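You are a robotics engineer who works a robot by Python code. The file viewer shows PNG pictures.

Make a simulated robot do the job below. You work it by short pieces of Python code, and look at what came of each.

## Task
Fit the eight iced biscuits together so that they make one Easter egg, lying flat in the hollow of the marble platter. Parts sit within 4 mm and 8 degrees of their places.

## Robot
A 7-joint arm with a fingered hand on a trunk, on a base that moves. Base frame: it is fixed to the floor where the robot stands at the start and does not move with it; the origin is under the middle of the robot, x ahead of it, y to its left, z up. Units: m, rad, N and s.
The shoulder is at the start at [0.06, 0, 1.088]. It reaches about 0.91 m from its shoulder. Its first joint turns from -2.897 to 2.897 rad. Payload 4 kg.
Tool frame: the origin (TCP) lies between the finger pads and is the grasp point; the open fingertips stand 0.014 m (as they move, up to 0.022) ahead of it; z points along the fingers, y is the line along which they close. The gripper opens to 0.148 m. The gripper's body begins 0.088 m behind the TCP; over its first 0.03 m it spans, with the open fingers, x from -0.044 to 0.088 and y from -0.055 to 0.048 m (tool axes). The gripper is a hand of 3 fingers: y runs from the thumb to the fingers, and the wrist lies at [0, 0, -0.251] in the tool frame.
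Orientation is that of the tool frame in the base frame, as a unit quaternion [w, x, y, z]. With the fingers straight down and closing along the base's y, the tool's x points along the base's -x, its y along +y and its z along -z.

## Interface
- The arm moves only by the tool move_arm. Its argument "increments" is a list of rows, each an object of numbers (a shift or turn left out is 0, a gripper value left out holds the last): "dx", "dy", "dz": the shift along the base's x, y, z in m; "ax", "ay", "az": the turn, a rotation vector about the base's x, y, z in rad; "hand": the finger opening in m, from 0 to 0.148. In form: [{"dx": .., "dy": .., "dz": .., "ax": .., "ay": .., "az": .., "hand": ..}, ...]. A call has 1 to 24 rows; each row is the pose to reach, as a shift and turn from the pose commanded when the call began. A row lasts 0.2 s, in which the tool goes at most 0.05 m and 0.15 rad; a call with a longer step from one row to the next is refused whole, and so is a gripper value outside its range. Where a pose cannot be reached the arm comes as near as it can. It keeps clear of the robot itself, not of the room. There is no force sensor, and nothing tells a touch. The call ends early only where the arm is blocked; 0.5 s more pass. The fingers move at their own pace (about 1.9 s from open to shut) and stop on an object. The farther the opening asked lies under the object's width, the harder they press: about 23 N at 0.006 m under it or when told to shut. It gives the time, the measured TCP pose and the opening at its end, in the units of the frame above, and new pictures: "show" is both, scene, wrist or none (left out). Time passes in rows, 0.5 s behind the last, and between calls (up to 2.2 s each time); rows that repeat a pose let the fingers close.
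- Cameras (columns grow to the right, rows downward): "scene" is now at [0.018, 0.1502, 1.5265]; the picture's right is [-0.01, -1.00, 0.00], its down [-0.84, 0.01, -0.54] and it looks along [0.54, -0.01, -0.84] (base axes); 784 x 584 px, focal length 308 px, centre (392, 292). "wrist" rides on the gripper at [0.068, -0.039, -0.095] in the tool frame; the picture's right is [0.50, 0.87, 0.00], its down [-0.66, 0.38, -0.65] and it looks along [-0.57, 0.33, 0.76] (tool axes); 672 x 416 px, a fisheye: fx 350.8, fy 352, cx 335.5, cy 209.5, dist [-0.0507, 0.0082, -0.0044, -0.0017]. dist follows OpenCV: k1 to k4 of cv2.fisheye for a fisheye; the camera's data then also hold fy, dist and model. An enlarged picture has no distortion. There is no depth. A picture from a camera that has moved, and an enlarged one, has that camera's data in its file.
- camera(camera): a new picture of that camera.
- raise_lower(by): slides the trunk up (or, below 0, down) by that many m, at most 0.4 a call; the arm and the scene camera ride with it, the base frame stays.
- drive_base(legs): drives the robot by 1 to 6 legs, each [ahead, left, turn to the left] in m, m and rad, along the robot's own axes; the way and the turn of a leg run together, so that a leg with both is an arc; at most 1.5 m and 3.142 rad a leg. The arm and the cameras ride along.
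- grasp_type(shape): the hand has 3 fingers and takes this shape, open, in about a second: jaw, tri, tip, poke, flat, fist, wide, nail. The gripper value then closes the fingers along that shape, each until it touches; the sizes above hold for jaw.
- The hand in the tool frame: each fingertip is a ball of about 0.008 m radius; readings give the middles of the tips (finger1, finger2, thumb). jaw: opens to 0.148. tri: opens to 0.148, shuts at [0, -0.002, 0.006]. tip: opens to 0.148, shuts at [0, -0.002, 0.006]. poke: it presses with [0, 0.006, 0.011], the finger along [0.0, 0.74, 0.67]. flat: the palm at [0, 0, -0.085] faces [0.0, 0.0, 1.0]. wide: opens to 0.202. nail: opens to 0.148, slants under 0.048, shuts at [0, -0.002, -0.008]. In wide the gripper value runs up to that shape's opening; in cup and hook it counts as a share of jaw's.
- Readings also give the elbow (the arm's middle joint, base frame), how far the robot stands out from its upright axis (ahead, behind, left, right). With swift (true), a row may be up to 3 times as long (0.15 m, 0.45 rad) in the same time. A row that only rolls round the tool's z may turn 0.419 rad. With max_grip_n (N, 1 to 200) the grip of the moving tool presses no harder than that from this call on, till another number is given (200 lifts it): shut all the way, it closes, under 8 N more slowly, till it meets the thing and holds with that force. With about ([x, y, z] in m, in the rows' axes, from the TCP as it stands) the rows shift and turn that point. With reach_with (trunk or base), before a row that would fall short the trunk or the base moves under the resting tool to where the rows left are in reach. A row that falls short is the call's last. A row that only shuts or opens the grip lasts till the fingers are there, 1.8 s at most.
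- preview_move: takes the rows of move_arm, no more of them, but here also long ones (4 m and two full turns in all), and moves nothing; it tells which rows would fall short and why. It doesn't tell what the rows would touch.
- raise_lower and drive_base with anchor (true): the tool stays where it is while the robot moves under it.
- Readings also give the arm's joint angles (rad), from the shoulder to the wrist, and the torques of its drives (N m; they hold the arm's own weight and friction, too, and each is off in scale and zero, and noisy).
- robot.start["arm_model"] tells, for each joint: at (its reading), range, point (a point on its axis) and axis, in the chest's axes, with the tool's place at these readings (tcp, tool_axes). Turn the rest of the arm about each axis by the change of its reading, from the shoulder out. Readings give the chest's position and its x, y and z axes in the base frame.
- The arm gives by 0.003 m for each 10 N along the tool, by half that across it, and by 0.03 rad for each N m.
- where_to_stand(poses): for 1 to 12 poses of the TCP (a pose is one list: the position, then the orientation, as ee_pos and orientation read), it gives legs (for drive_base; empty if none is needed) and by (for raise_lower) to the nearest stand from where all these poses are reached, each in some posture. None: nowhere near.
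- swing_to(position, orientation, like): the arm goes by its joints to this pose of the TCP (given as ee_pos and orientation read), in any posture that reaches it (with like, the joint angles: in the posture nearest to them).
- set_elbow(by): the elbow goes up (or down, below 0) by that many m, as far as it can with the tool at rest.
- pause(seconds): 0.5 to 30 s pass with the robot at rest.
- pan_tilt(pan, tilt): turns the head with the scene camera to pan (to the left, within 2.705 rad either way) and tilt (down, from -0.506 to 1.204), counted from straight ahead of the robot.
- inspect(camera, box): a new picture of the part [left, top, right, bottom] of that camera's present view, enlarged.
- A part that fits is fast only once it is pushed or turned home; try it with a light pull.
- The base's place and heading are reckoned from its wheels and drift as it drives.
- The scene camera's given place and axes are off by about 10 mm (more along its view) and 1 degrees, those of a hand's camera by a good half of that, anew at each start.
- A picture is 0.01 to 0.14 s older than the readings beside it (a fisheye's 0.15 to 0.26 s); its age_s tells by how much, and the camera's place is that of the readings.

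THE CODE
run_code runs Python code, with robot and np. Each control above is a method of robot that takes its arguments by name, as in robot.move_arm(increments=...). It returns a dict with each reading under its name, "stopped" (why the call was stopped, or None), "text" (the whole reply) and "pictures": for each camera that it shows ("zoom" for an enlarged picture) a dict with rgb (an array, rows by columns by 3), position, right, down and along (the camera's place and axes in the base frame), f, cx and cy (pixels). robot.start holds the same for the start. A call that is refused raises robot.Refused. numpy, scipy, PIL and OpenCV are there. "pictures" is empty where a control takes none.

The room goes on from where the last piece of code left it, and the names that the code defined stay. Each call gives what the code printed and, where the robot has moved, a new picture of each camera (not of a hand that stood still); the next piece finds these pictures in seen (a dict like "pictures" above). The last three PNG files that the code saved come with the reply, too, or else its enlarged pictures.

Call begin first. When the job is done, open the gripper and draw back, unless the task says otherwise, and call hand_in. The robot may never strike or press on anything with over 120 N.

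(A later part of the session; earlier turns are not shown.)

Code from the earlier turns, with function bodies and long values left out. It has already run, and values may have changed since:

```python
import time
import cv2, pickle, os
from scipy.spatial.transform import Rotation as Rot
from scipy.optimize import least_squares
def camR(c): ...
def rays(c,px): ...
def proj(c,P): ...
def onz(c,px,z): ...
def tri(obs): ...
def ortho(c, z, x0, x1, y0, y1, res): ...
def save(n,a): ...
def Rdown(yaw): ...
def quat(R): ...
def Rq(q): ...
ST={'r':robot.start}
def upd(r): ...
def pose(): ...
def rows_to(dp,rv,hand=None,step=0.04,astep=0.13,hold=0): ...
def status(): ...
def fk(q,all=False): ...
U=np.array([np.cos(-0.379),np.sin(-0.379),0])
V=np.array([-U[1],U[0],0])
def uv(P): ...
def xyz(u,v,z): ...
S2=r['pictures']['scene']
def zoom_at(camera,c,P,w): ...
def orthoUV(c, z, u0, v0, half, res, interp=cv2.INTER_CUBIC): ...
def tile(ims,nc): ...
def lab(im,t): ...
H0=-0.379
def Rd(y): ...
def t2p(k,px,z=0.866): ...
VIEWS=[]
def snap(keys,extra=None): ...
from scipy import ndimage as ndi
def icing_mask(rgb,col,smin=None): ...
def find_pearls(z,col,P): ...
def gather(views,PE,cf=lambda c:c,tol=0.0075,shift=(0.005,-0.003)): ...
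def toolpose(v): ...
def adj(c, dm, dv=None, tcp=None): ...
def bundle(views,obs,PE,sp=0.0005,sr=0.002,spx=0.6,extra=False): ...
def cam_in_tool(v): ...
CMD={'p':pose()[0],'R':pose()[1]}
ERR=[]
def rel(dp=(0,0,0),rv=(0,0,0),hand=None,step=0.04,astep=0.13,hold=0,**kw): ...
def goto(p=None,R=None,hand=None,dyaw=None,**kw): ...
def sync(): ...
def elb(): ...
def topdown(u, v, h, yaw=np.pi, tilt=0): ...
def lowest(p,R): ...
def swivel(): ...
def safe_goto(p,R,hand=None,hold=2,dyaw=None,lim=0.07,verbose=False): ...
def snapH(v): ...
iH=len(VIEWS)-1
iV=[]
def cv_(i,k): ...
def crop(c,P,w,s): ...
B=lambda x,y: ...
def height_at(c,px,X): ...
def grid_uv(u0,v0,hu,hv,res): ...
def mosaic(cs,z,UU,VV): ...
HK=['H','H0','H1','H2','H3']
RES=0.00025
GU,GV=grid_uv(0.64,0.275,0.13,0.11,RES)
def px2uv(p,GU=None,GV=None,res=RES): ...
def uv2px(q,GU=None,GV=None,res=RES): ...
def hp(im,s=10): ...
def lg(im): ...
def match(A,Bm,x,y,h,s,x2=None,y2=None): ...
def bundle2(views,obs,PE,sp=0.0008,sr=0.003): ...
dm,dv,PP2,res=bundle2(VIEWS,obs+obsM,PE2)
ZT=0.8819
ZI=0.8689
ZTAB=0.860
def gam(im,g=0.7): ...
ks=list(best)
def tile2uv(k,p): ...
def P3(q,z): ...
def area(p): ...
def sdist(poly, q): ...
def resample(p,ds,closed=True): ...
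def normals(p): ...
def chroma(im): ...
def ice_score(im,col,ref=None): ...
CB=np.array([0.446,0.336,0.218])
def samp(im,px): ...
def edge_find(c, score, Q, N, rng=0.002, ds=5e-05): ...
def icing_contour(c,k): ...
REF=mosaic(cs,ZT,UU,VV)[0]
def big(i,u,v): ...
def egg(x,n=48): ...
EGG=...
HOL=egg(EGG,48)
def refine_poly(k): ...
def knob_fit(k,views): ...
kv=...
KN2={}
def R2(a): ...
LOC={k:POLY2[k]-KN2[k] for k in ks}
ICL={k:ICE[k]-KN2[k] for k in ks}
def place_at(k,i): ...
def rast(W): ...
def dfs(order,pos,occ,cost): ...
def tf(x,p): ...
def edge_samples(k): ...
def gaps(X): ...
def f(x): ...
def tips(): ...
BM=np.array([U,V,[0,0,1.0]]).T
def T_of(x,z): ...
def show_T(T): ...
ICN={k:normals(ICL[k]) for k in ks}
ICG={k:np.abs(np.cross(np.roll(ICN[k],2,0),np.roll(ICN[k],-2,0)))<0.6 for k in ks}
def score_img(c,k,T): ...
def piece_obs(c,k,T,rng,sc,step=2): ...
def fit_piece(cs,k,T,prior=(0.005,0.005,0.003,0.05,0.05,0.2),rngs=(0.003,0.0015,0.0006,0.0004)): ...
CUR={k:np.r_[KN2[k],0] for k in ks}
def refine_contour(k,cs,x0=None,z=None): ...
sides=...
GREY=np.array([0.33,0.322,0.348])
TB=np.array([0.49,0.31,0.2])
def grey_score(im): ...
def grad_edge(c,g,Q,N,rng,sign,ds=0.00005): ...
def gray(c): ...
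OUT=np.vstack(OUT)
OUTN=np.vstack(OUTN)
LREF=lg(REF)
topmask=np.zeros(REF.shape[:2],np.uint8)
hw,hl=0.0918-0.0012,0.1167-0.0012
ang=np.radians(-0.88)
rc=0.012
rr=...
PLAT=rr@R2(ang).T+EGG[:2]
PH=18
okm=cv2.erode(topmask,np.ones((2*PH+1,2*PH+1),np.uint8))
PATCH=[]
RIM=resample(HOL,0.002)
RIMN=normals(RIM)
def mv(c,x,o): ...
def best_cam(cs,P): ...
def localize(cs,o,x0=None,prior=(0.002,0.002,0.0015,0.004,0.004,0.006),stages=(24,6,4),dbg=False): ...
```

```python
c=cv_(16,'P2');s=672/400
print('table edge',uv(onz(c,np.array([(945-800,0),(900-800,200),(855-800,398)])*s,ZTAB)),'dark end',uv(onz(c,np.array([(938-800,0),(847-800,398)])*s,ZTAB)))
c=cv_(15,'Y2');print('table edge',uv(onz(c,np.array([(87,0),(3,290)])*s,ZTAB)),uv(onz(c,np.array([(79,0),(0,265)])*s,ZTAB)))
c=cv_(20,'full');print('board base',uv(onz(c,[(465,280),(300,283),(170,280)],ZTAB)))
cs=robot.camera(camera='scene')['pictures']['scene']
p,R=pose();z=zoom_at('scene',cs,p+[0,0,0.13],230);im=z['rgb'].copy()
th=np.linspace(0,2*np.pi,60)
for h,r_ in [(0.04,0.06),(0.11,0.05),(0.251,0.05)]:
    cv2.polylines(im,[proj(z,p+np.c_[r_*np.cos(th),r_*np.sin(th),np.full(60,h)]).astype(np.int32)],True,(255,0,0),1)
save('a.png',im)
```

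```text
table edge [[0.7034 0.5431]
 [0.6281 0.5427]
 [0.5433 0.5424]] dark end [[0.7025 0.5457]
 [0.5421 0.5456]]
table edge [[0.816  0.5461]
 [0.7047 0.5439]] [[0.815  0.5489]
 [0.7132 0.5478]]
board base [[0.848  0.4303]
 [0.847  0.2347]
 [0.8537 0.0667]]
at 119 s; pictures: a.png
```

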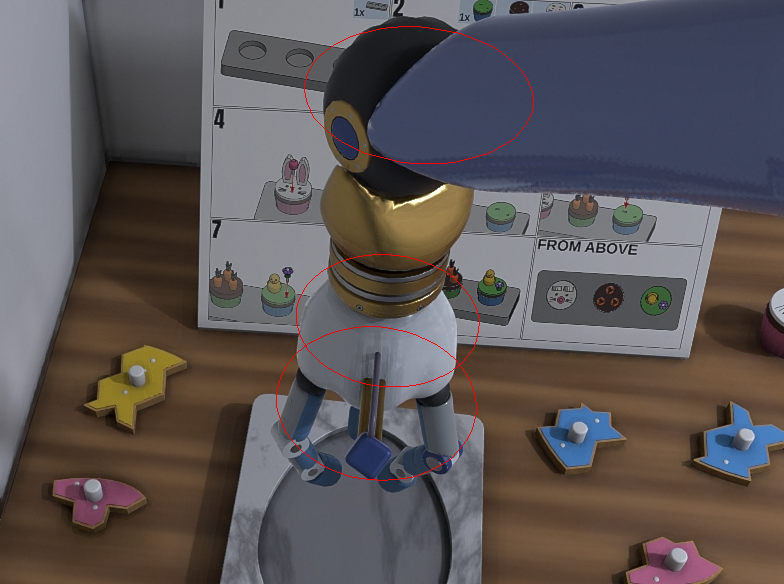

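```python
a=np.array([cam_in_tool(v)[0] for v in VIEWS]);print(a.mean(0),a.std(0))
RCT=Rot.concatenate([cam_in_tool(v)[1] for v in VIEWS]).mean()
PCT=np.array([0.0675,-0.039,-0.0948])
PCt=PCT+RCT.apply(dm[:3]);RCt=RCT*Rot.from_rotvec(dm[3:])
def tool_of(c):
    R=Rot.from_matrix(camR(c))*RCt.inv();return c['position']-R.apply(PCt),R
def wz(box): return adj(robot.inspect(camera='wrist',box=[int(b) for b in box])['pictures']['zoom'],dm)
def wfull(): return adj(robot.camera(camera='wrist')['pictures']['wrist'],dm)
def zoom_pts(c,P,mg=12,minw=112):
    p=proj(c,P);lo=p.min(0)-mg;hi=p.max(0)+mg;ce=(lo+hi)/2;w=np.maximum(hi-lo,minw)
    lo=np.clip(ce-w/2,0,[672,416]);hi=np.clip(ce+w/2,0,[672,416]);return wz([lo[0],lo[1],hi[0],hi[1]])
def W3(k,T,z=0,P=None): P=LOC[k] if P is None else P;return np.c_[P,np.full(len(P),z)]@T[0].T+T[1]
def draw(c,k,T,im=None,col=(0,255,0)):
    im=c['rgb'].copy() if im is None else im
    cv2.polylines(im,[(proj(c,W3(k,T,0,ICL[k]))*16).round().astype(np.int32)],True,col,1,cv2.LINE_AA,4);return im
def yaw_of(R): 
    y=R.apply([0,1,0]);return (np.arctan2(y[1],y[0])-np.pi/2-H0+np.pi)%(2*np.pi)-np.pi
def look_piece(k,T,flat=True,rngs=(0.004,0.002,0.0008,0.0004)):
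    c=wfull();z=zoom_pts(c,W3(k,T))
    T2,inf=fit_piece(z,k,T,prior=(0.005,0.005,0.003,0.004,0.004,0.2) if flat else (0.005,0.005,0.003,0.05,0.05,0.2),rngs=rngs)
    p,R=tool_of(z);return T2,inf,z,p,R
YW={'y':-0.52}
def go(u,v,z,y,hand=None,**kw):
    r=safe_goto(xyz(u,v,z),Rd(y),hand=hand,dyaw=y-YW['y'],**kw);YW['y']=y;return r
k='P1'
print(yaw_of(CMD['R']),np.array(ERR[-5:])*1000)
go(*CUR[k][:2],0.97,-0.7,verbose=True);go(*CUR[k][:2],0.925,-0.7)
T,inf,z,p,R=look_piece(k,T_of(CUR[k],ZI));print(show_T(T),inf);print('knob-tcp',BM.T@(T[1]-p),'cmd-tcp',BM.T@(CMD['p']-p),(R*CMD['R'].inv()).as_rotvec())
save('a.png',draw(z,k,T))
```

```text
[ 0.0673 -0.0392 -0.0941] [0.0006 0.0009 0.0007]
-0.5199999999999996 [[  2.7409   1.7102   2.1     -0.869   -1.8013 -12.1954]
 [  2.8409   1.7102   2.1     -0.869   -1.8013 -12.1954]
 [  2.7409   1.7102   2.1     -0.869   -1.8013 -12.1954]
 [  2.7409   1.7102   2.1     -0.869   -1.8013 -12.1954]
 [  2.7409   1.7102   2.1     -0.869   -1.8013 -12.1954]]
[0.361 0.051 1.394] -0.097 [0.883, 0.4, 1.1, 2.012, -0.426, 0.981, -0.51]
[0.356 0.003 1.377] -0.104 [1.058, 0.487, 1.002, 1.934, -0.49, 0.99, -0.679]
[0.6364 0.0399 0.8687 0.0083 0.     0.    ] {'n': 1, 'frac': np.float64(0.01), 'rms': 0.001, 'sd': array([  1.73,   4.97,   2.87,   4.  ,   4.  , 197.8 ])}
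knob-tcp [-0.0042 -0.0028 -0.0577] cmd-tcp [-0.003  -0.0022 -0.0013] [-0.0026 -0.0001 -0.0047]
at 122 s; pictures: scene, wrist, a.png
```

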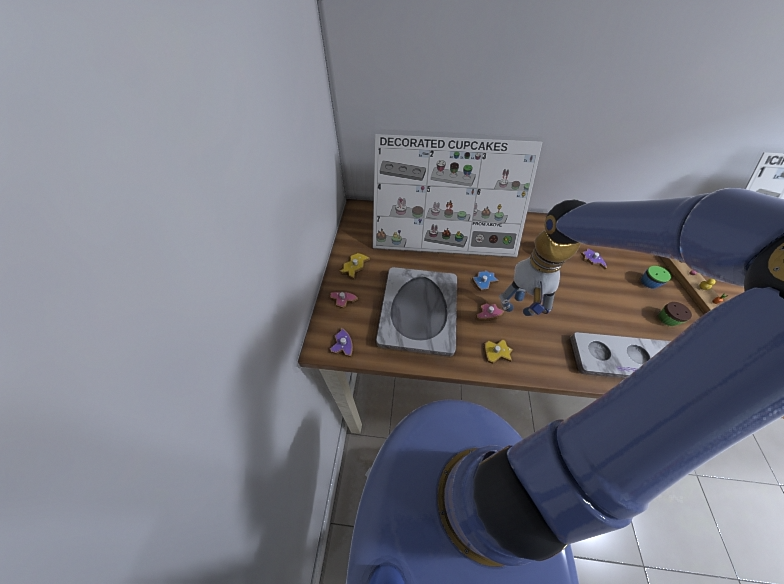

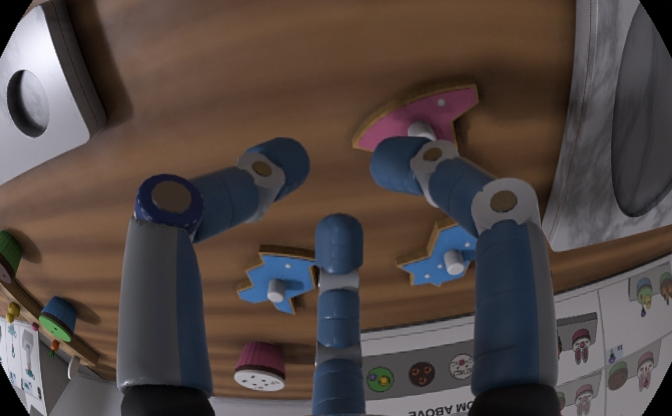

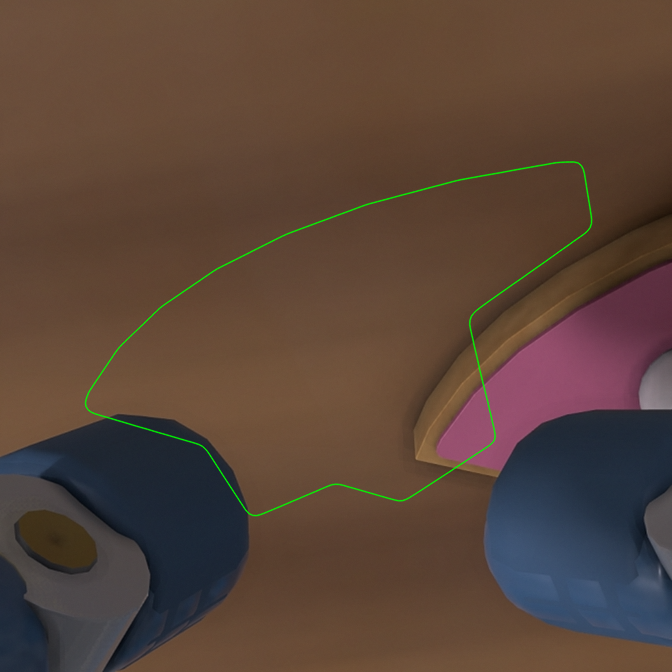

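```python
go(0.60,0.0,0.99,-0.7)
cs=robot.camera(camera='scene')['pictures']['scene']
a=S2['rgb'][230:380,310:630];b=cs['rgb'][230:380,310:630]
save('a.png',cv2.resize(np.vstack([a,b,np.clip(np.abs(a.astype(int)-b)*3,0,255).astype(np.uint8)]),None,fx=2.5,fy=2.5,interpolation=cv2.INTER_CUBIC))
print(ST['r']['text'])
```

```text
t: 123.2
ee_pos: [0.5612, -0.2195, 0.994]
orientation: [0.0, 0.516, 0.857, -0.001]
grip_width: 0.0272
shape: tip
fingertips: [[0.019, 0.0109, 0.0061], [-0.0189, 0.0112, 0.0061], [0.0004, -0.0222, 0.0058]]
joint angles: [1.279, 0.382, 1.08, 2.009, -0.408, 0.984, -0.848]
joint torques: [0.25, -7.92, 1.96, -5.17, -0.03, 0.04, -0.01]
elbow: [0.2951, -0.1006, 1.3962]
joints allow a turn about the tool's z of: [4.189, -2.793]
trunk travel left (down, up): [-0.523, 0.067]
robot x, y, heading: [0.2224, 0.0657, -0.359]
stands out: [0.483, 0.332, 0.335, 0.313]
chest position: [0.2196, 0.0627, 1.0867]
chest axes: [[0.9344, -0.3563, 0.0001], [0.3563, 0.9344, -0.0001], [0.0, 0.0001, 1.0]]
head pan, tilt: [0.101, 0.949]
at 123 s; pictures: scene, wrist, a.png
```

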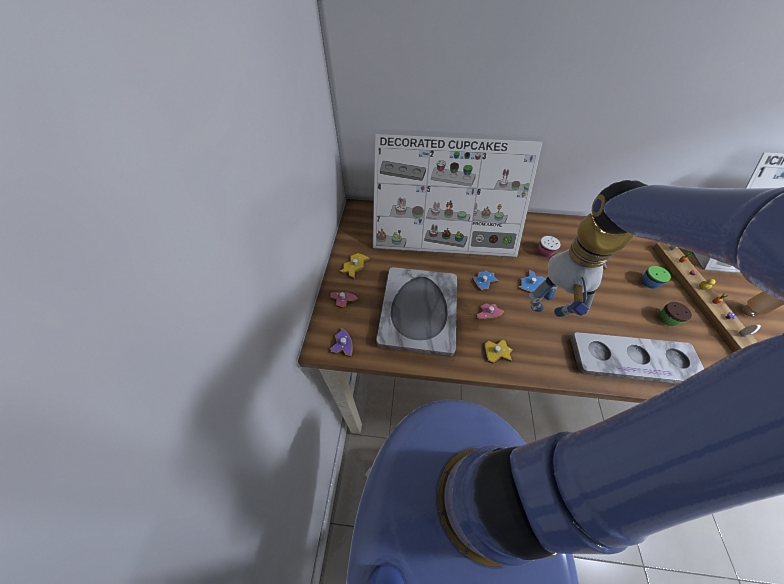

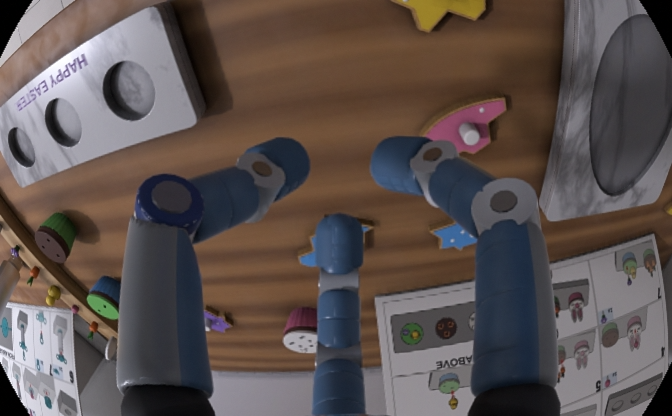

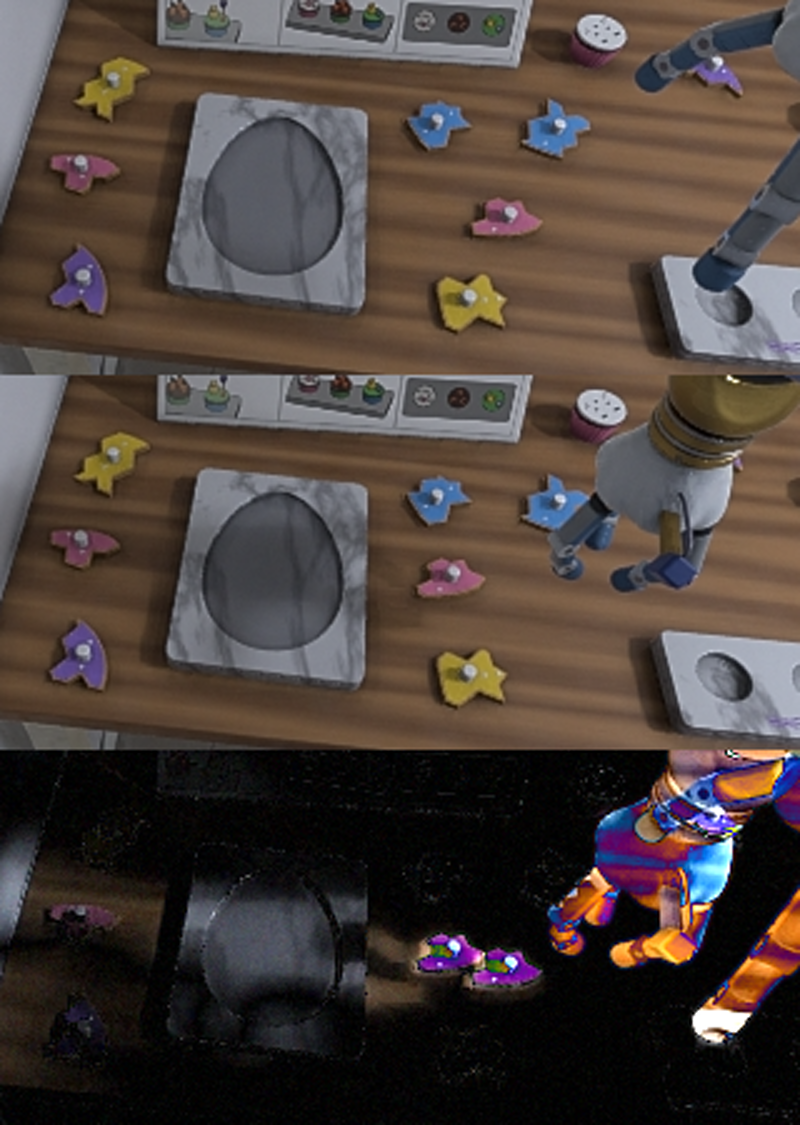

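```python
E_=np.array(ERR);E_=E_[np.r_[True,np.abs(np.diff(E_,axis=0)).max(1)>0.0003]];em=E_[-25:].mean(0);print(em*1000,E_[-25:].std(0)*1000)
CMD['p']=CMD['p']+em[:3];CMD['R']=Rot.from_rotvec(em[3:])*CMD['R'];ERR.clear()
def coarse(c,k,x0,z=None,half=0.09,angs=np.radians(np.arange(-180,180,3))):
    z=ZI if z is None else z;res=0.0007;o=orthoUV(c,z,x0[0],x0[1],half+0.05,res);n=o.shape[0]//2
    c0=np.array({'Y':[0.47,0.394,0.135],'P':[0.44,0.237,0.322],'B':[0.198,0.325,0.477],'V':[0.313,0.24,0.446]}[k[0]])
    ch=chroma(o);m=(np.linalg.norm(ch-c0,axis=-1)<0.05).astype(np.float32);br=(np.linalg.norm(ch-[0.47,0.32,0.21],axis=-1)<0.045).astype(np.float32)
    best=(-1e9,);h=72
    for a in angs:
        q=ICL[k]@R2(x0[2]+a).T;t=np.zeros((2*h+1,2*h+1),np.uint8);cv2.fillPoly(t,[(np.c_[h-q[:,1]/res,h-q[:,0]/res]*16).round().astype(np.int32)],1,shift=4)
        ring=cv2.dilate(t,np.ones((9,9),np.uint8))-t;t=t.astype(np.float32)
        S=cv2.matchTemplate(m,t-1.5*ring,cv2.TM_CCORR)+cv2.matchTemplate(br,-t+0.3*ring.astype(np.float32),cv2.TM_CCORR)
        j,i=np.unravel_index(S.argmax(),S.shape)
        if S[j,i]>best[0]: best=(S[j,i],np.array([x0[0]-(j+h-n)*res,x0[1]-(i+h-n)*res,x0[2]+a]),S[j,i]/t.sum())
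    return best[1],best[2]
x,sc=coarse(wfull(),'P1',CUR['P1']);print(x,sc);CUR['P1']=x
k='P1'
go(*CUR[k][:2],0.97,-0.7,verbose=True);go(*CUR[k][:2],0.925,-0.7)
x,sc=coarse(wfull(),k,CUR[k],half=0.06);print(x,sc)
T,inf,z,p,R=look_piece(k,T_of(x,ZI));print(show_T(T),inf);print('knob-tcp',BM.T@(T[1]-p),'cmd-tcp',BM.T@(CMD['p']-p),(R*CMD['R'].inv()).as_rotvec())
save('a.png',draw(z,k,T))
```

```text
[ 2.5707  1.3352  2.2023  1.7313 -1.6332 -5.4345] [1.1995 1.2868 1.048  2.4634 2.3726 2.992 ]
Traceback (most recent call last):
  File "code41", line 16, in <module>
    x,sc=coarse(wfull(),'P1',CUR['P1']);print(x,sc);CUR['P1']=x
         ~~~~~~^^^^^^^^^^^^^^^^^^^^^^^^
  File "code41", line 12, in coarse
    S=cv2.matchTemplate(m,t-1.5*ring,cv2.TM_CCORR)+cv2.matchTemplate(br,-t+0.3*ring.astype(np.float32),cv2.TM_CCORR)
      ~~~~~~~~~~~~~~~~~^^^^^^^^^^^^^^^^^^^^^^^^^^^
cv2.error: OpenCV(4.12.0) /io/opencv/modules/imgproc/src/templmatch.cpp:1168: error: (-215:Assertion failed) (depth == CV_8U || depth == CV_32F) && type == _templ.type() && _img.dims() <= 2 in function 'matchTemplate'
at 123 s; pictures: none, as the robot has not moved
```

```python
def coarse(c,k,x0,z=None,half=0.09,angs=np.radians(np.arange(-180,180,3))):
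    z=ZI if z is None else z;res=0.0007;o=orthoUV(c,z,x0[0],x0[1],half+0.05,res);n=o.shape[0]//2
    c0=np.array({'Y':[0.47,0.394,0.135],'P':[0.44,0.237,0.322],'B':[0.198,0.325,0.477],'V':[0.313,0.24,0.446]}[k[0]])
    ch=chroma(o);m=(np.linalg.norm(ch-c0,axis=-1)<0.05).astype(np.float32);br=(np.linalg.norm(ch-[0.47,0.32,0.21],axis=-1)<0.045).astype(np.float32)
    best=(-1e9,);h=72
    for a in angs:
        q=ICL[k]@R2(x0[2]+a).T;t=np.zeros((2*h+1,2*h+1),np.uint8);cv2.fillPoly(t,[(np.c_[h-q[:,1]/res,h-q[:,0]/res]*16).round().astype(np.int32)],1,shift=4)
        ring=(cv2.dilate(t,np.ones((9,9),np.uint8))-t).astype(np.float32);t=t.astype(np.float32)
        S=cv2.matchTemplate(m,t-1.5*ring,cv2.TM_CCORR)+cv2.matchTemplate(br,-t+0.3*ring,cv2.TM_CCORR)
        j,i=np.unravel_index(S.argmax(),S.shape)
        if S[j,i]>best[0]: best=(S[j,i],np.array([x0[0]-(j+h-n)*res,x0[1]-(i+h-n)*res,x0[2]+a]),S[j,i]/t.sum())
    return best[1],best[2]
x,sc=coarse(wfull(),'P1',CUR['P1']);print(x,sc);CUR['P1']=x
k='P1'
go(*CUR[k][:2],0.97,-0.7,verbose=True);go(*CUR[k][:2],0.925,-0.7)
x,sc=coarse(wfull(),k,CUR[k],half=0.06);print(x,sc)
T,inf,z,p,R=look_piece(k,T_of(x,ZI));print(show_T(T),inf);print('knob-tcp',BM.T@(T[1]-p),'cmd-tcp',BM.T@(CMD['p']-p),(R*CMD['R'].inv()).as_rotvec())
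save('a.png',draw(z,k,T))
```

```text
[0.6474 0.0944 0.1047] 0.7679537
[0.374 0.019 1.375] -0.107 [0.93, 0.496, 1.011, 1.944, -0.511, 0.983, -0.529]
[0.6495 0.0937 0.1047] 0.7513811
[ 0.6499  0.094   0.8691  0.0963 -0.0011 -0.0001] {'n': 125, 'frac': np.float64(0.76), 'rms': 0.01, 'sd': array([0.09, 0.04, 0.2 , 3.04, 2.95, 1.6 ])}
knob-tcp [ 0.0037 -0.0019 -0.0545] cmd-tcp [ 0.0012 -0.0015  0.0014] [-0.0012  0.0018 -0.0037]
at 125 s; pictures: scene, wrist, a.png
```

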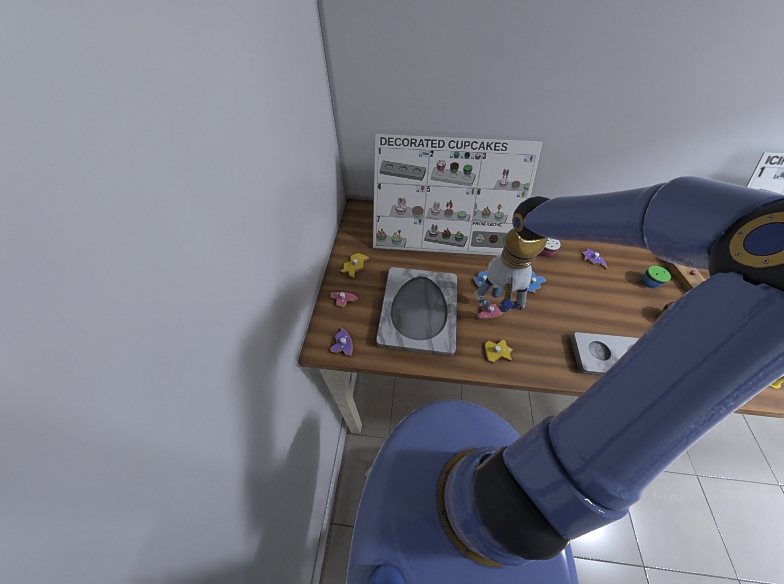

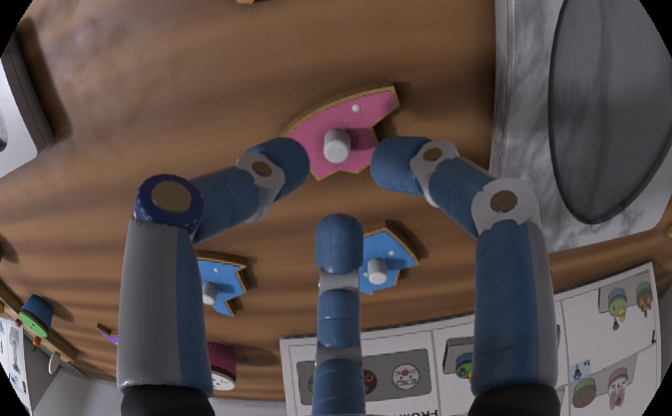

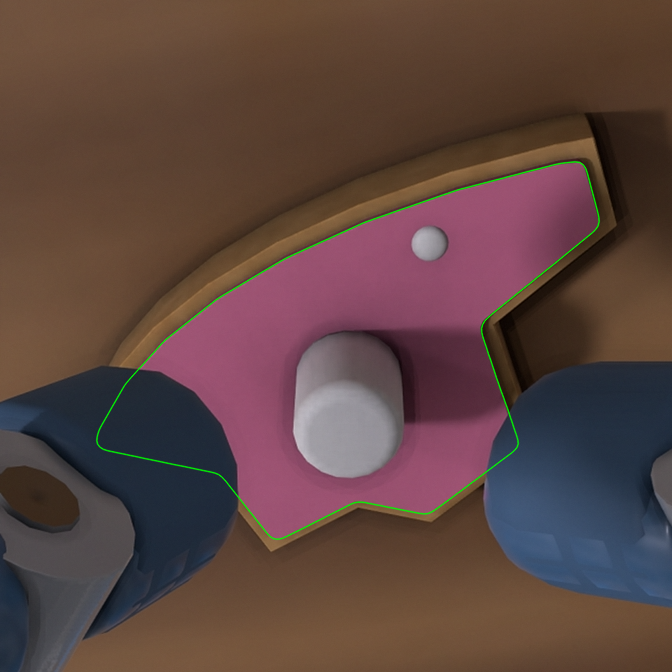

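```python
def approach(k,T,hs,tol=0.0004):
    for h in hs:
        T,inf,z,p,R=look_piece(k,T,rngs=(0.003,0.0015,0.0006,0.0004));d=T[1]+[0,0,h]-p
        print('knob-tcp',(BM.T@(T[1]-p)*1000).round(2),'n',inf['n'],inf['rms'],'tilt',(BM.T@R.apply([0,0,1]))[:2])
        assert inf['frac']>0.2 and inf['rms']<0.12 and np.linalg.norm(d[:2])<0.008
        if np.linalg.norm(d)>tol: rel(d,step=0.008,hold=2)
    T,inf,z,p,R=look_piece(k,T,rngs=(0.003,0.0015,0.0006,0.0004));print('knob-tcp',(BM.T@(T[1]-p)*1000).round(2),'n',inf['n'],inf['rms'])
    return T,z,p,R
T,z,p,R=approach(k,T,[0.028,0.018,0.0165])
save('a.png',draw(z,k,T))
```

```text
knob-tcp [  3.74  -1.98 -54.78] n 125 0.009 tilt [-0.0012 -0.0018]
knob-tcp [ -1.47   1.64 -28.6 ] n 106 0.019 tilt [ 0.0016 -0.0035]
knob-tcp [  1.07  -0.21 -17.32] n 83 0.017 tilt [ 0.0008 -0.0023]
knob-tcp [ -0.18   0.94 -17.12] n 94 0.021
at 128 s; pictures: scene, wrist, a.png
```

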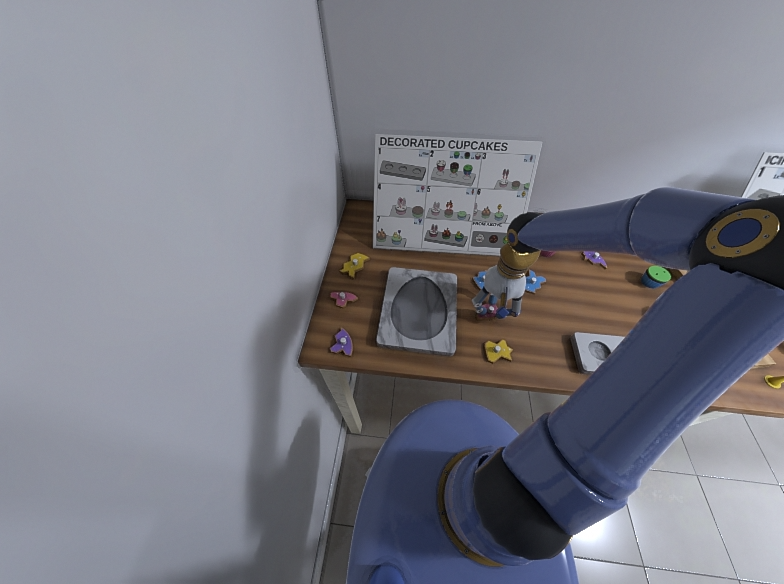

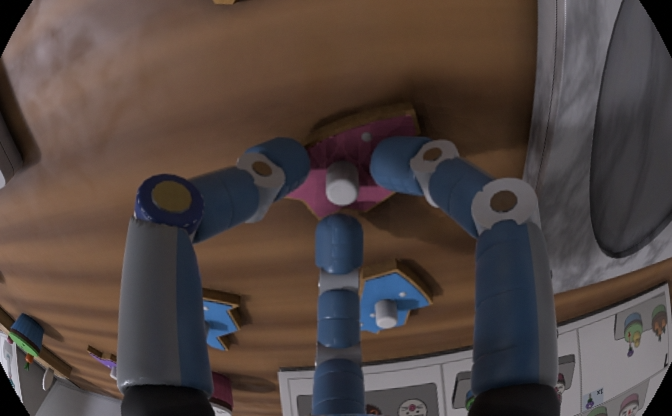

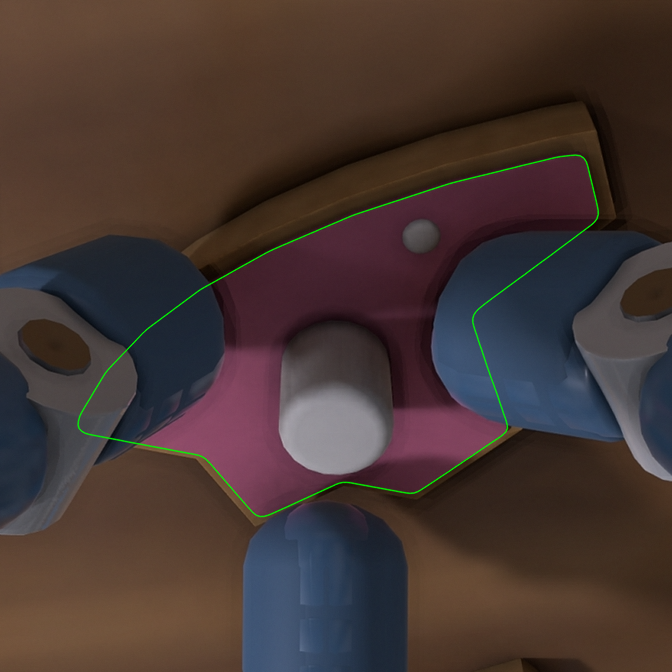

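```python
def rep(tag):
    global T
    T,inf,z,p,R=look_piece(k,T,rngs=(0.003,0.0015,0.0006,0.0004))
    q=ST['r']['joint angles'];pf=np.array(ST['r']['chest position'])+np.array(ST['r']['chest axes']).T@fk(q)[0]
    print(tag,'tcp-knob',(BM.T@(p-T[1])*1000).round(2),'yaw',round((yaw_of(R)-show_T(T)[3])*1000,1),'| cmd',(BM.T@(CMD['p']-C0)*1000).round(2),'read',(BM.T@(pose()[0]-C0)*1000).round(2),'fk',(BM.T@(pf-C0)*1000).round(2),ST['r']['t'])
C0=CMD['p'].copy()
upd(robot.pause(seconds=1));rep('pause')
upd(robot.pause(seconds=2));rep('pause')
rel(hold=1);rep('zero')
for d in [(0,0.0005,0),(0,0.0005,0),(0,-0.0005,0),(0.0005,0,0),(0.0005,0,0),(-0.001,0,0),(0,0,0.005),(0,0,-0.005)]:
    rel(BM@np.array(d),hold=2);rep(str(d));upd(robot.pause(seconds=1.5));rep('   pause')
save('a.png',np.zeros((8,8,3),np.uint8))
```

```text
pause tcp-knob [ 0.36 -0.46 16.69] yaw -802.4 | cmd [0. 0. 0.] read [-0.68  0.12 -1.3 ] fk [-0.79  0.57 -1.47] 129.1
pause tcp-knob [ 0.3  -0.41 16.86] yaw -802.1 | cmd [0. 0. 0.] read [-0.68  0.12 -1.3 ] fk [-0.79  0.57 -1.47] 131.1
zero tcp-knob [ 0.29 -0.41 16.86] yaw -802.1 | cmd [0. 0. 0.] read [-0.68  0.12 -1.3 ] fk [-0.79  0.57 -1.47] 131.6
(0, 0.0005, 0) tcp-knob [ 1.26  0.67 16.52] yaw -802.2 | cmd [-0.   0.5  0. ] read [-0.45  0.1  -0.7 ] fk [ 0.43  1.67 -1.75] 132.3
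   pause tcp-knob [ 1.27  0.73 16.61] yaw -801.7 | cmd [-0.   0.5  0. ] read [-0.36  0.13 -0.7 ] fk [ 0.47  1.79 -1.8 ] 133.8
(0, 0.0005, 0) tcp-knob [ 1.27  0.72 16.63] yaw -801.8 | cmd [-0.  1.  0.] read [-0.36  0.13 -0.7 ] fk [ 0.47  1.79 -1.8 ] 134.5
   pause tcp-knob [ 1.29  0.75 16.63] yaw -801.8 | cmd [-0.  1.  0.] read [-0.36  0.13 -0.7 ] fk [ 0.47  1.79 -1.8 ] 136.0
(0, -0.0005, 0) tcp-knob [ 1.45 -0.26 16.37] yaw -801.9 | cmd [-0.   0.5  0. ] read [-0.18 -0.33 -1.1 ] fk [ 0.23  0.96 -2.1 ] 136.9
   pause tcp-knob [ 1.43  0.23 16.29] yaw -801.8 | cmd [-0.   0.5  0. ] read [-0.27 -0.37 -1.1 ] fk [ 0.23  0.96 -2.11] 138.4
(0.0005, 0, 0) tcp-knob [ 2.45  0.31 16.97] yaw -801.1 | cmd [0.5 0.5 0. ] read [1.28 1.97 0.8 ] fk [ 1.82  1.21 -1.21] 139.1
   pause tcp-knob [ 2.5   0.36 17.07] yaw -801.0 | cmd [0.5 0.5 0. ] read [1.41 1.91 0.8 ] fk [ 1.82  1.21 -1.21] 140.6
(0.0005, 0, 0) tcp-knob [ 2.43  1.39 16.91] yaw -801.1 | cmd [1.  0.5 0. ] read [1.37 2.54 0.5 ] fk [ 1.39  0.85 -1.93] 141.4
   pause tcp-knob [ 2.59  0.97 16.45] yaw -801.4 | cmd [1.  0.5 0. ] read [ 1.7   1.71 -1.1 ] fk [ 2.32  1.51 -1.52] 142.9
(-0.001, 0, 0) tcp-knob [ 2.57  0.98 16.52] yaw -801.2 | cmd [-0.   0.5  0. ] read [ 1.7   1.71 -1.1 ] fk [ 2.32  1.51 -1.52] 143.6
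   pause tcp-knob [ 2.57  0.99 16.53] yaw -801.1 | cmd [-0.   0.5  0. ] read [ 1.7   1.71 -1.1 ] fk [ 2.32  1.51 -1.52] 145.1
(0, 0, 0.005) tcp-knob [ 1.    0.93 21.33] yaw -800.4 | cmd [-0.   0.5  5. ] read [-0.84  0.8   4.8 ] fk [-1.15  0.13  3.64] 146.0
   pause tcp-knob [ 0.73  0.9  21.2 ] yaw -802.1 | cmd [-0.   0.5  5. ] read [-0.99  1.17  4.7 ] fk [-1.18  0.4   3.55] 147.5
(0, 0, -0.005) tcp-knob [ 1.63  2.07 16.75] yaw -801.9 | cmd [-0.   0.5  0. ] read [-0.1   2.71 -1.5 ] fk [-0.66  1.4  -1.57] 148.1
   pause tcp-knob [ 1.21  2.04 16.43] yaw -801.8 | cmd [-0.   0.5  0. ] read [-0.    2.75 -1.4 ] fk [-0.53  0.46 -1.4 ] 149.6
at 150 s; pictures: scene, wrist, a.png
```

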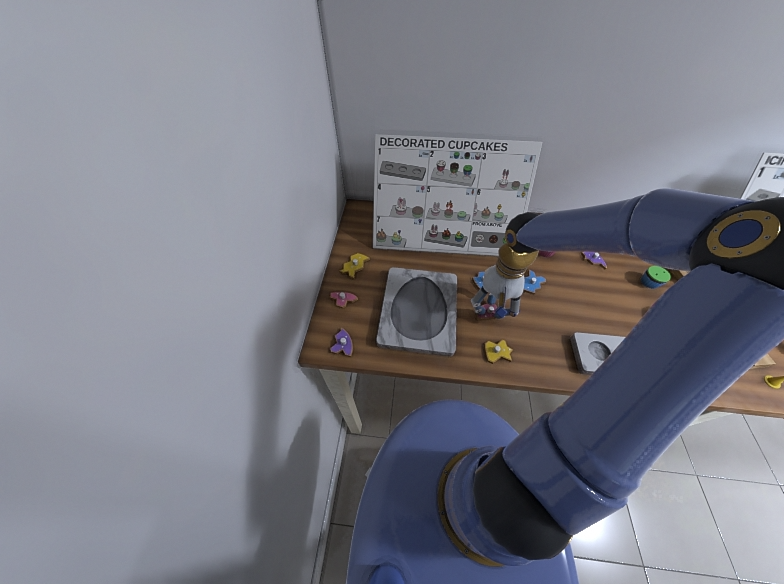

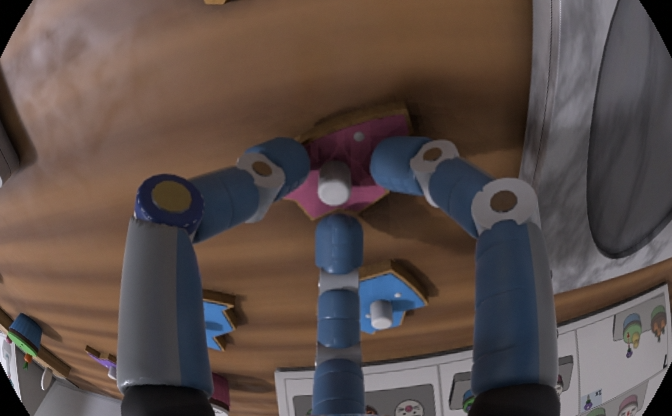

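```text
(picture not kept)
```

```python
def trunk(by):
    r=upd(robot.raise_lower(by=float(by)));CMD['p']=CMD['p']+[0,0,by];return r
for by in (0.008,-0.003,-0.002,-0.001,-0.001,-0.001):
    r=trunk(by);rep('trunk %g'%by);print('    ',r['trunk travel left (down, up)'])
upd(robot.pause(seconds=1.5));rep('   pause')
save('a.png',np.zeros((8,8,3),np.uint8))
```

```text
trunk 0.008 tcp-knob [ 1.36  2.02 24.74] yaw -801.1 | cmd [-0.   0.5  8. ] read [0.59 1.8  6.6 ] fk [0.39 2.41 7.66] 150.4
     [-0.531, 0.059]
trunk -0.003 tcp-knob [ 1.35  2.12 21.33] yaw -801.8 | cmd [-0.   0.5  5. ] read [0.27 1.78 4.7 ] fk [-0.08  1.1   4.25] 151.2
     [-0.528, 0.062]
trunk -0.002 tcp-knob [ 1.51  2.03 21.13] yaw -801.4 | cmd [-0.   0.5  3. ] read [-0.82  1.56  4.  ] fk [0.26 2.13 2.35] 151.7
     [-0.526, 0.064]
trunk -0.001 tcp-knob [ 1.51  2.13 18.38] yaw -803.0 | cmd [-0.   0.5  2. ] read [0.89 1.6  1.9 ] fk [1.19 2.91 1.23] 152.3
     [-0.525, 0.065]
trunk -0.001 tcp-knob [ 1.55  2.09 18.46] yaw -802.0 | cmd [-0.   0.5  1. ] read [0.29 1.47 0.  ] fk [ 0.7   2.19 -0.63] 152.9
     [-0.524, 0.066]
trunk -0.001 tcp-knob [ 1.57  2.13 17.13] yaw -802.3 | cmd [-0.   0.5  0. ] read [0.29 1.47 0.1 ] fk [0.95 1.99 0.01] 153.3
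     [-0.523, 0.067]
   pause tcp-knob [ 1.62  2.08 17.2 ] yaw -802.1 | cmd [-0.   0.5  0. ] read [0.29 1.47 0.1 ] fk [0.95 1.99 0.01] 154.8
at 155 s; pictures: scene, wrist, a.png
```

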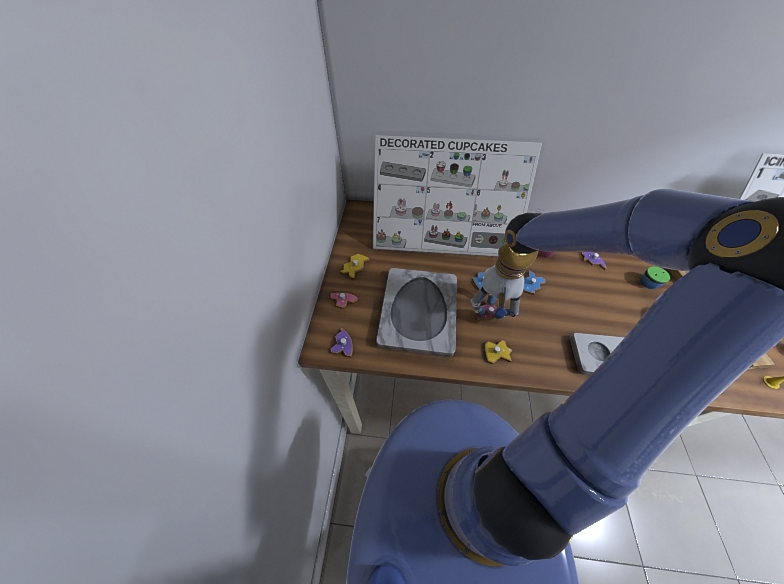

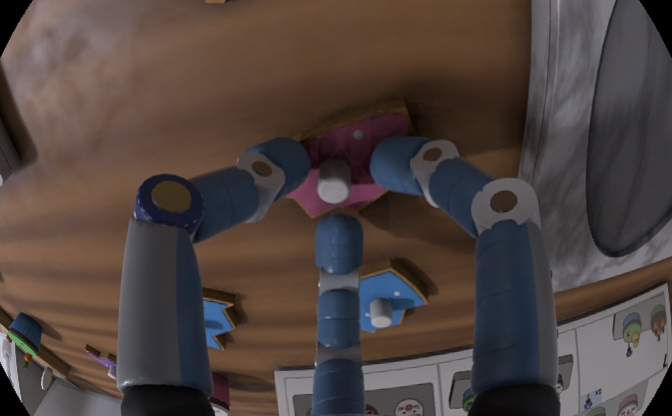

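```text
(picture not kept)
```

```python
def centre(k,T,h=0.0163,tol=0.0007,n=6):
    for i in range(n):
        T,inf,z,p,R=look_piece(k,T,rngs=(0.003,0.0015,0.0006,0.0004));d=T[1]+[0,0,h]-p
        print('  need',(BM.T@d*1000).round(2),'n',inf['n'],inf['rms'])
        assert inf['frac']>0.2 and inf['rms']<0.12 and np.linalg.norm(d[:2])<0.008
        if (np.linalg.norm(d[:2])<tol and abs(d[2])<0.0005) or i==n-1: break
        rel(d*(1 if np.linalg.norm(d)>0.004 else 0.7),step=0.006,hold=5)
    return T,z,p,R
def in_tool(T,p,R): return R.inv().as_matrix()@T[0],R.inv().apply(T[1]-p)
def from_tool(G,p,R): return R.as_matrix()@G[0],p+R.apply(G[1])
def look_held(k,G,rngs=(0.003,0.0015,0.0006,0.0004),c=None):
    c=wfull() if c is None else c;p,R=tool_of(c);T=from_tool(G,p,R);z=zoom_pts(c,W3(k,T));p,R=tool_of(z);T=from_tool(G,p,R)
    T,inf=fit_piece(z,k,T,prior=(0.003,0.003,0.003,0.08,0.08,0.2),rngs=rngs);return in_tool(T,p,R),T,inf,z
def showG(G): return 'G t=%s tilt=%s yaw=%.1f'%((G[1]*1000).round(2),np.degrees(G[0][:2,2]).round(2),np.degrees(np.arctan2(G[0][1,0],G[0][0,0])))
T,z,p,R=centre(k,T)
G=in_tool(T,p,R);print(showG(G))
r=rel(hand=0.0,max_grip_n=6);print(tips());upd(robot.pause(seconds=1));print(tips())
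G,T,inf,z=look_held(k,G);print(showG(G),inf)
save('a.png',draw(z,k,T))
```

```text
need [-1.61 -2.08 -0.92] n 92 0.018
  need [ 0.1  -0.93  0.49] n 81 0.022
  need [ 0.13 -0.92  0.47] n 82 0.024
  need [-0.07  0.08 -0.28] n 89 0.018
G t=[ 0.15  0.04 16.58] tilt=[ 0.02 -0.24] yaw=134.1
c=(0.7,-0.0) r=12.2 z=[5.4 6.4 6.6] w=10.1
c=(0.7,-0.3) r=12.3 z=[5.4 6.4 4.7] w=11.0
G t=[ 0.71 -0.94 15.21] tilt=[-1.25  1.06] yaw=133.2 {'n': 57, 'frac': np.float64(0.35), 'rms': 0.027, 'sd': array([ 0.47,  0.13,  0.81, 14.11, 11.56,  8.38])}
at 161 s; pictures: scene, wrist, a.png
```

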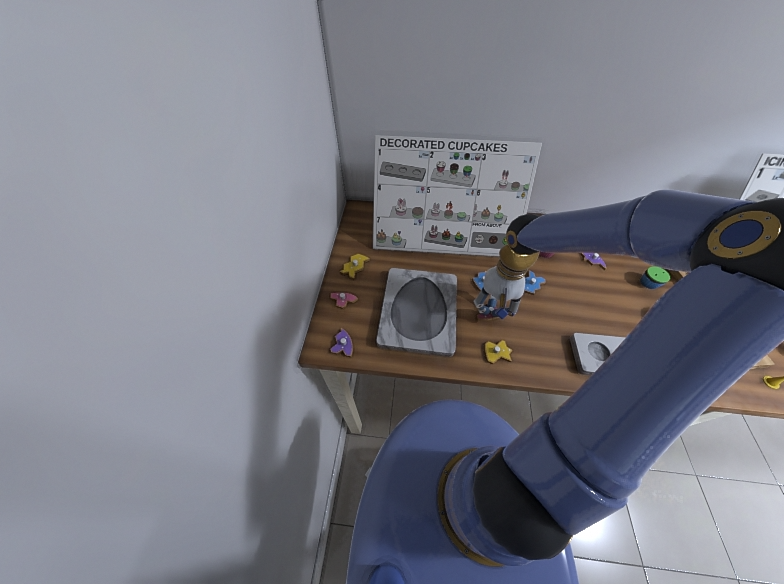

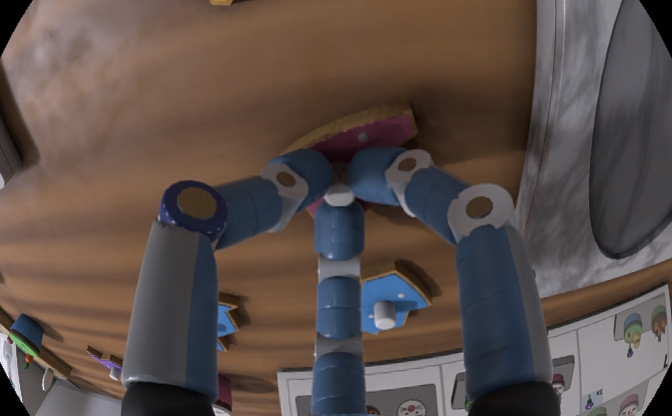

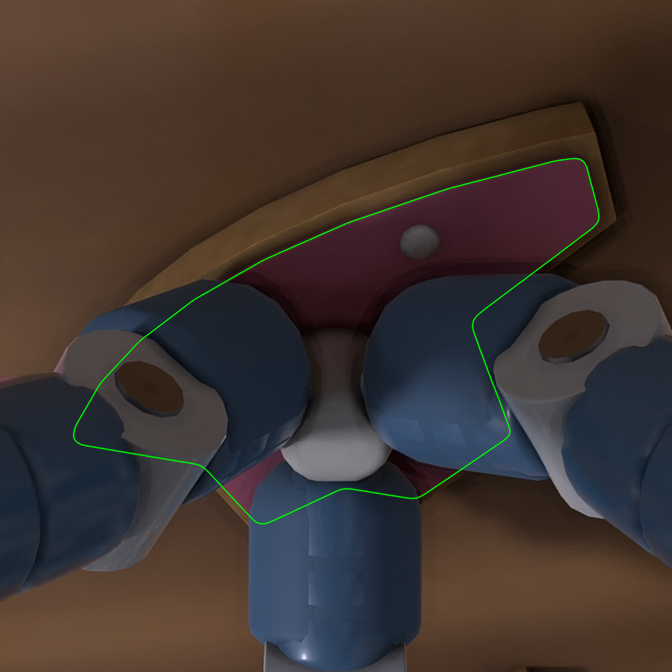

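```python
rel((0,0,0.04),step=0.008,hold=2);upd(robot.pause(seconds=0.5));print(tips())
G,T,inf,z=look_held(k,G);print(showG(G),inf)
z2=wz([280,105,400,225])
save('a.png',np.hstack([gam(draw(z,k,T)),gam(z2['rgb'])]))
```

```text
c=(0.7,-0.3) r=12.3 z=[5.4 6.4 4.7] w=11.0
G t=[ 0.8  -1.06 14.98] tilt=[-1.56  1.23] yaw=133.0 {'n': 62, 'frac': np.float64(0.38), 'rms': 0.022, 'sd': array([ 0.43,  0.13,  0.75, 12.6 , 10.59,  7.6 ])}
at 163 s; pictures: scene, wrist, a.png
```

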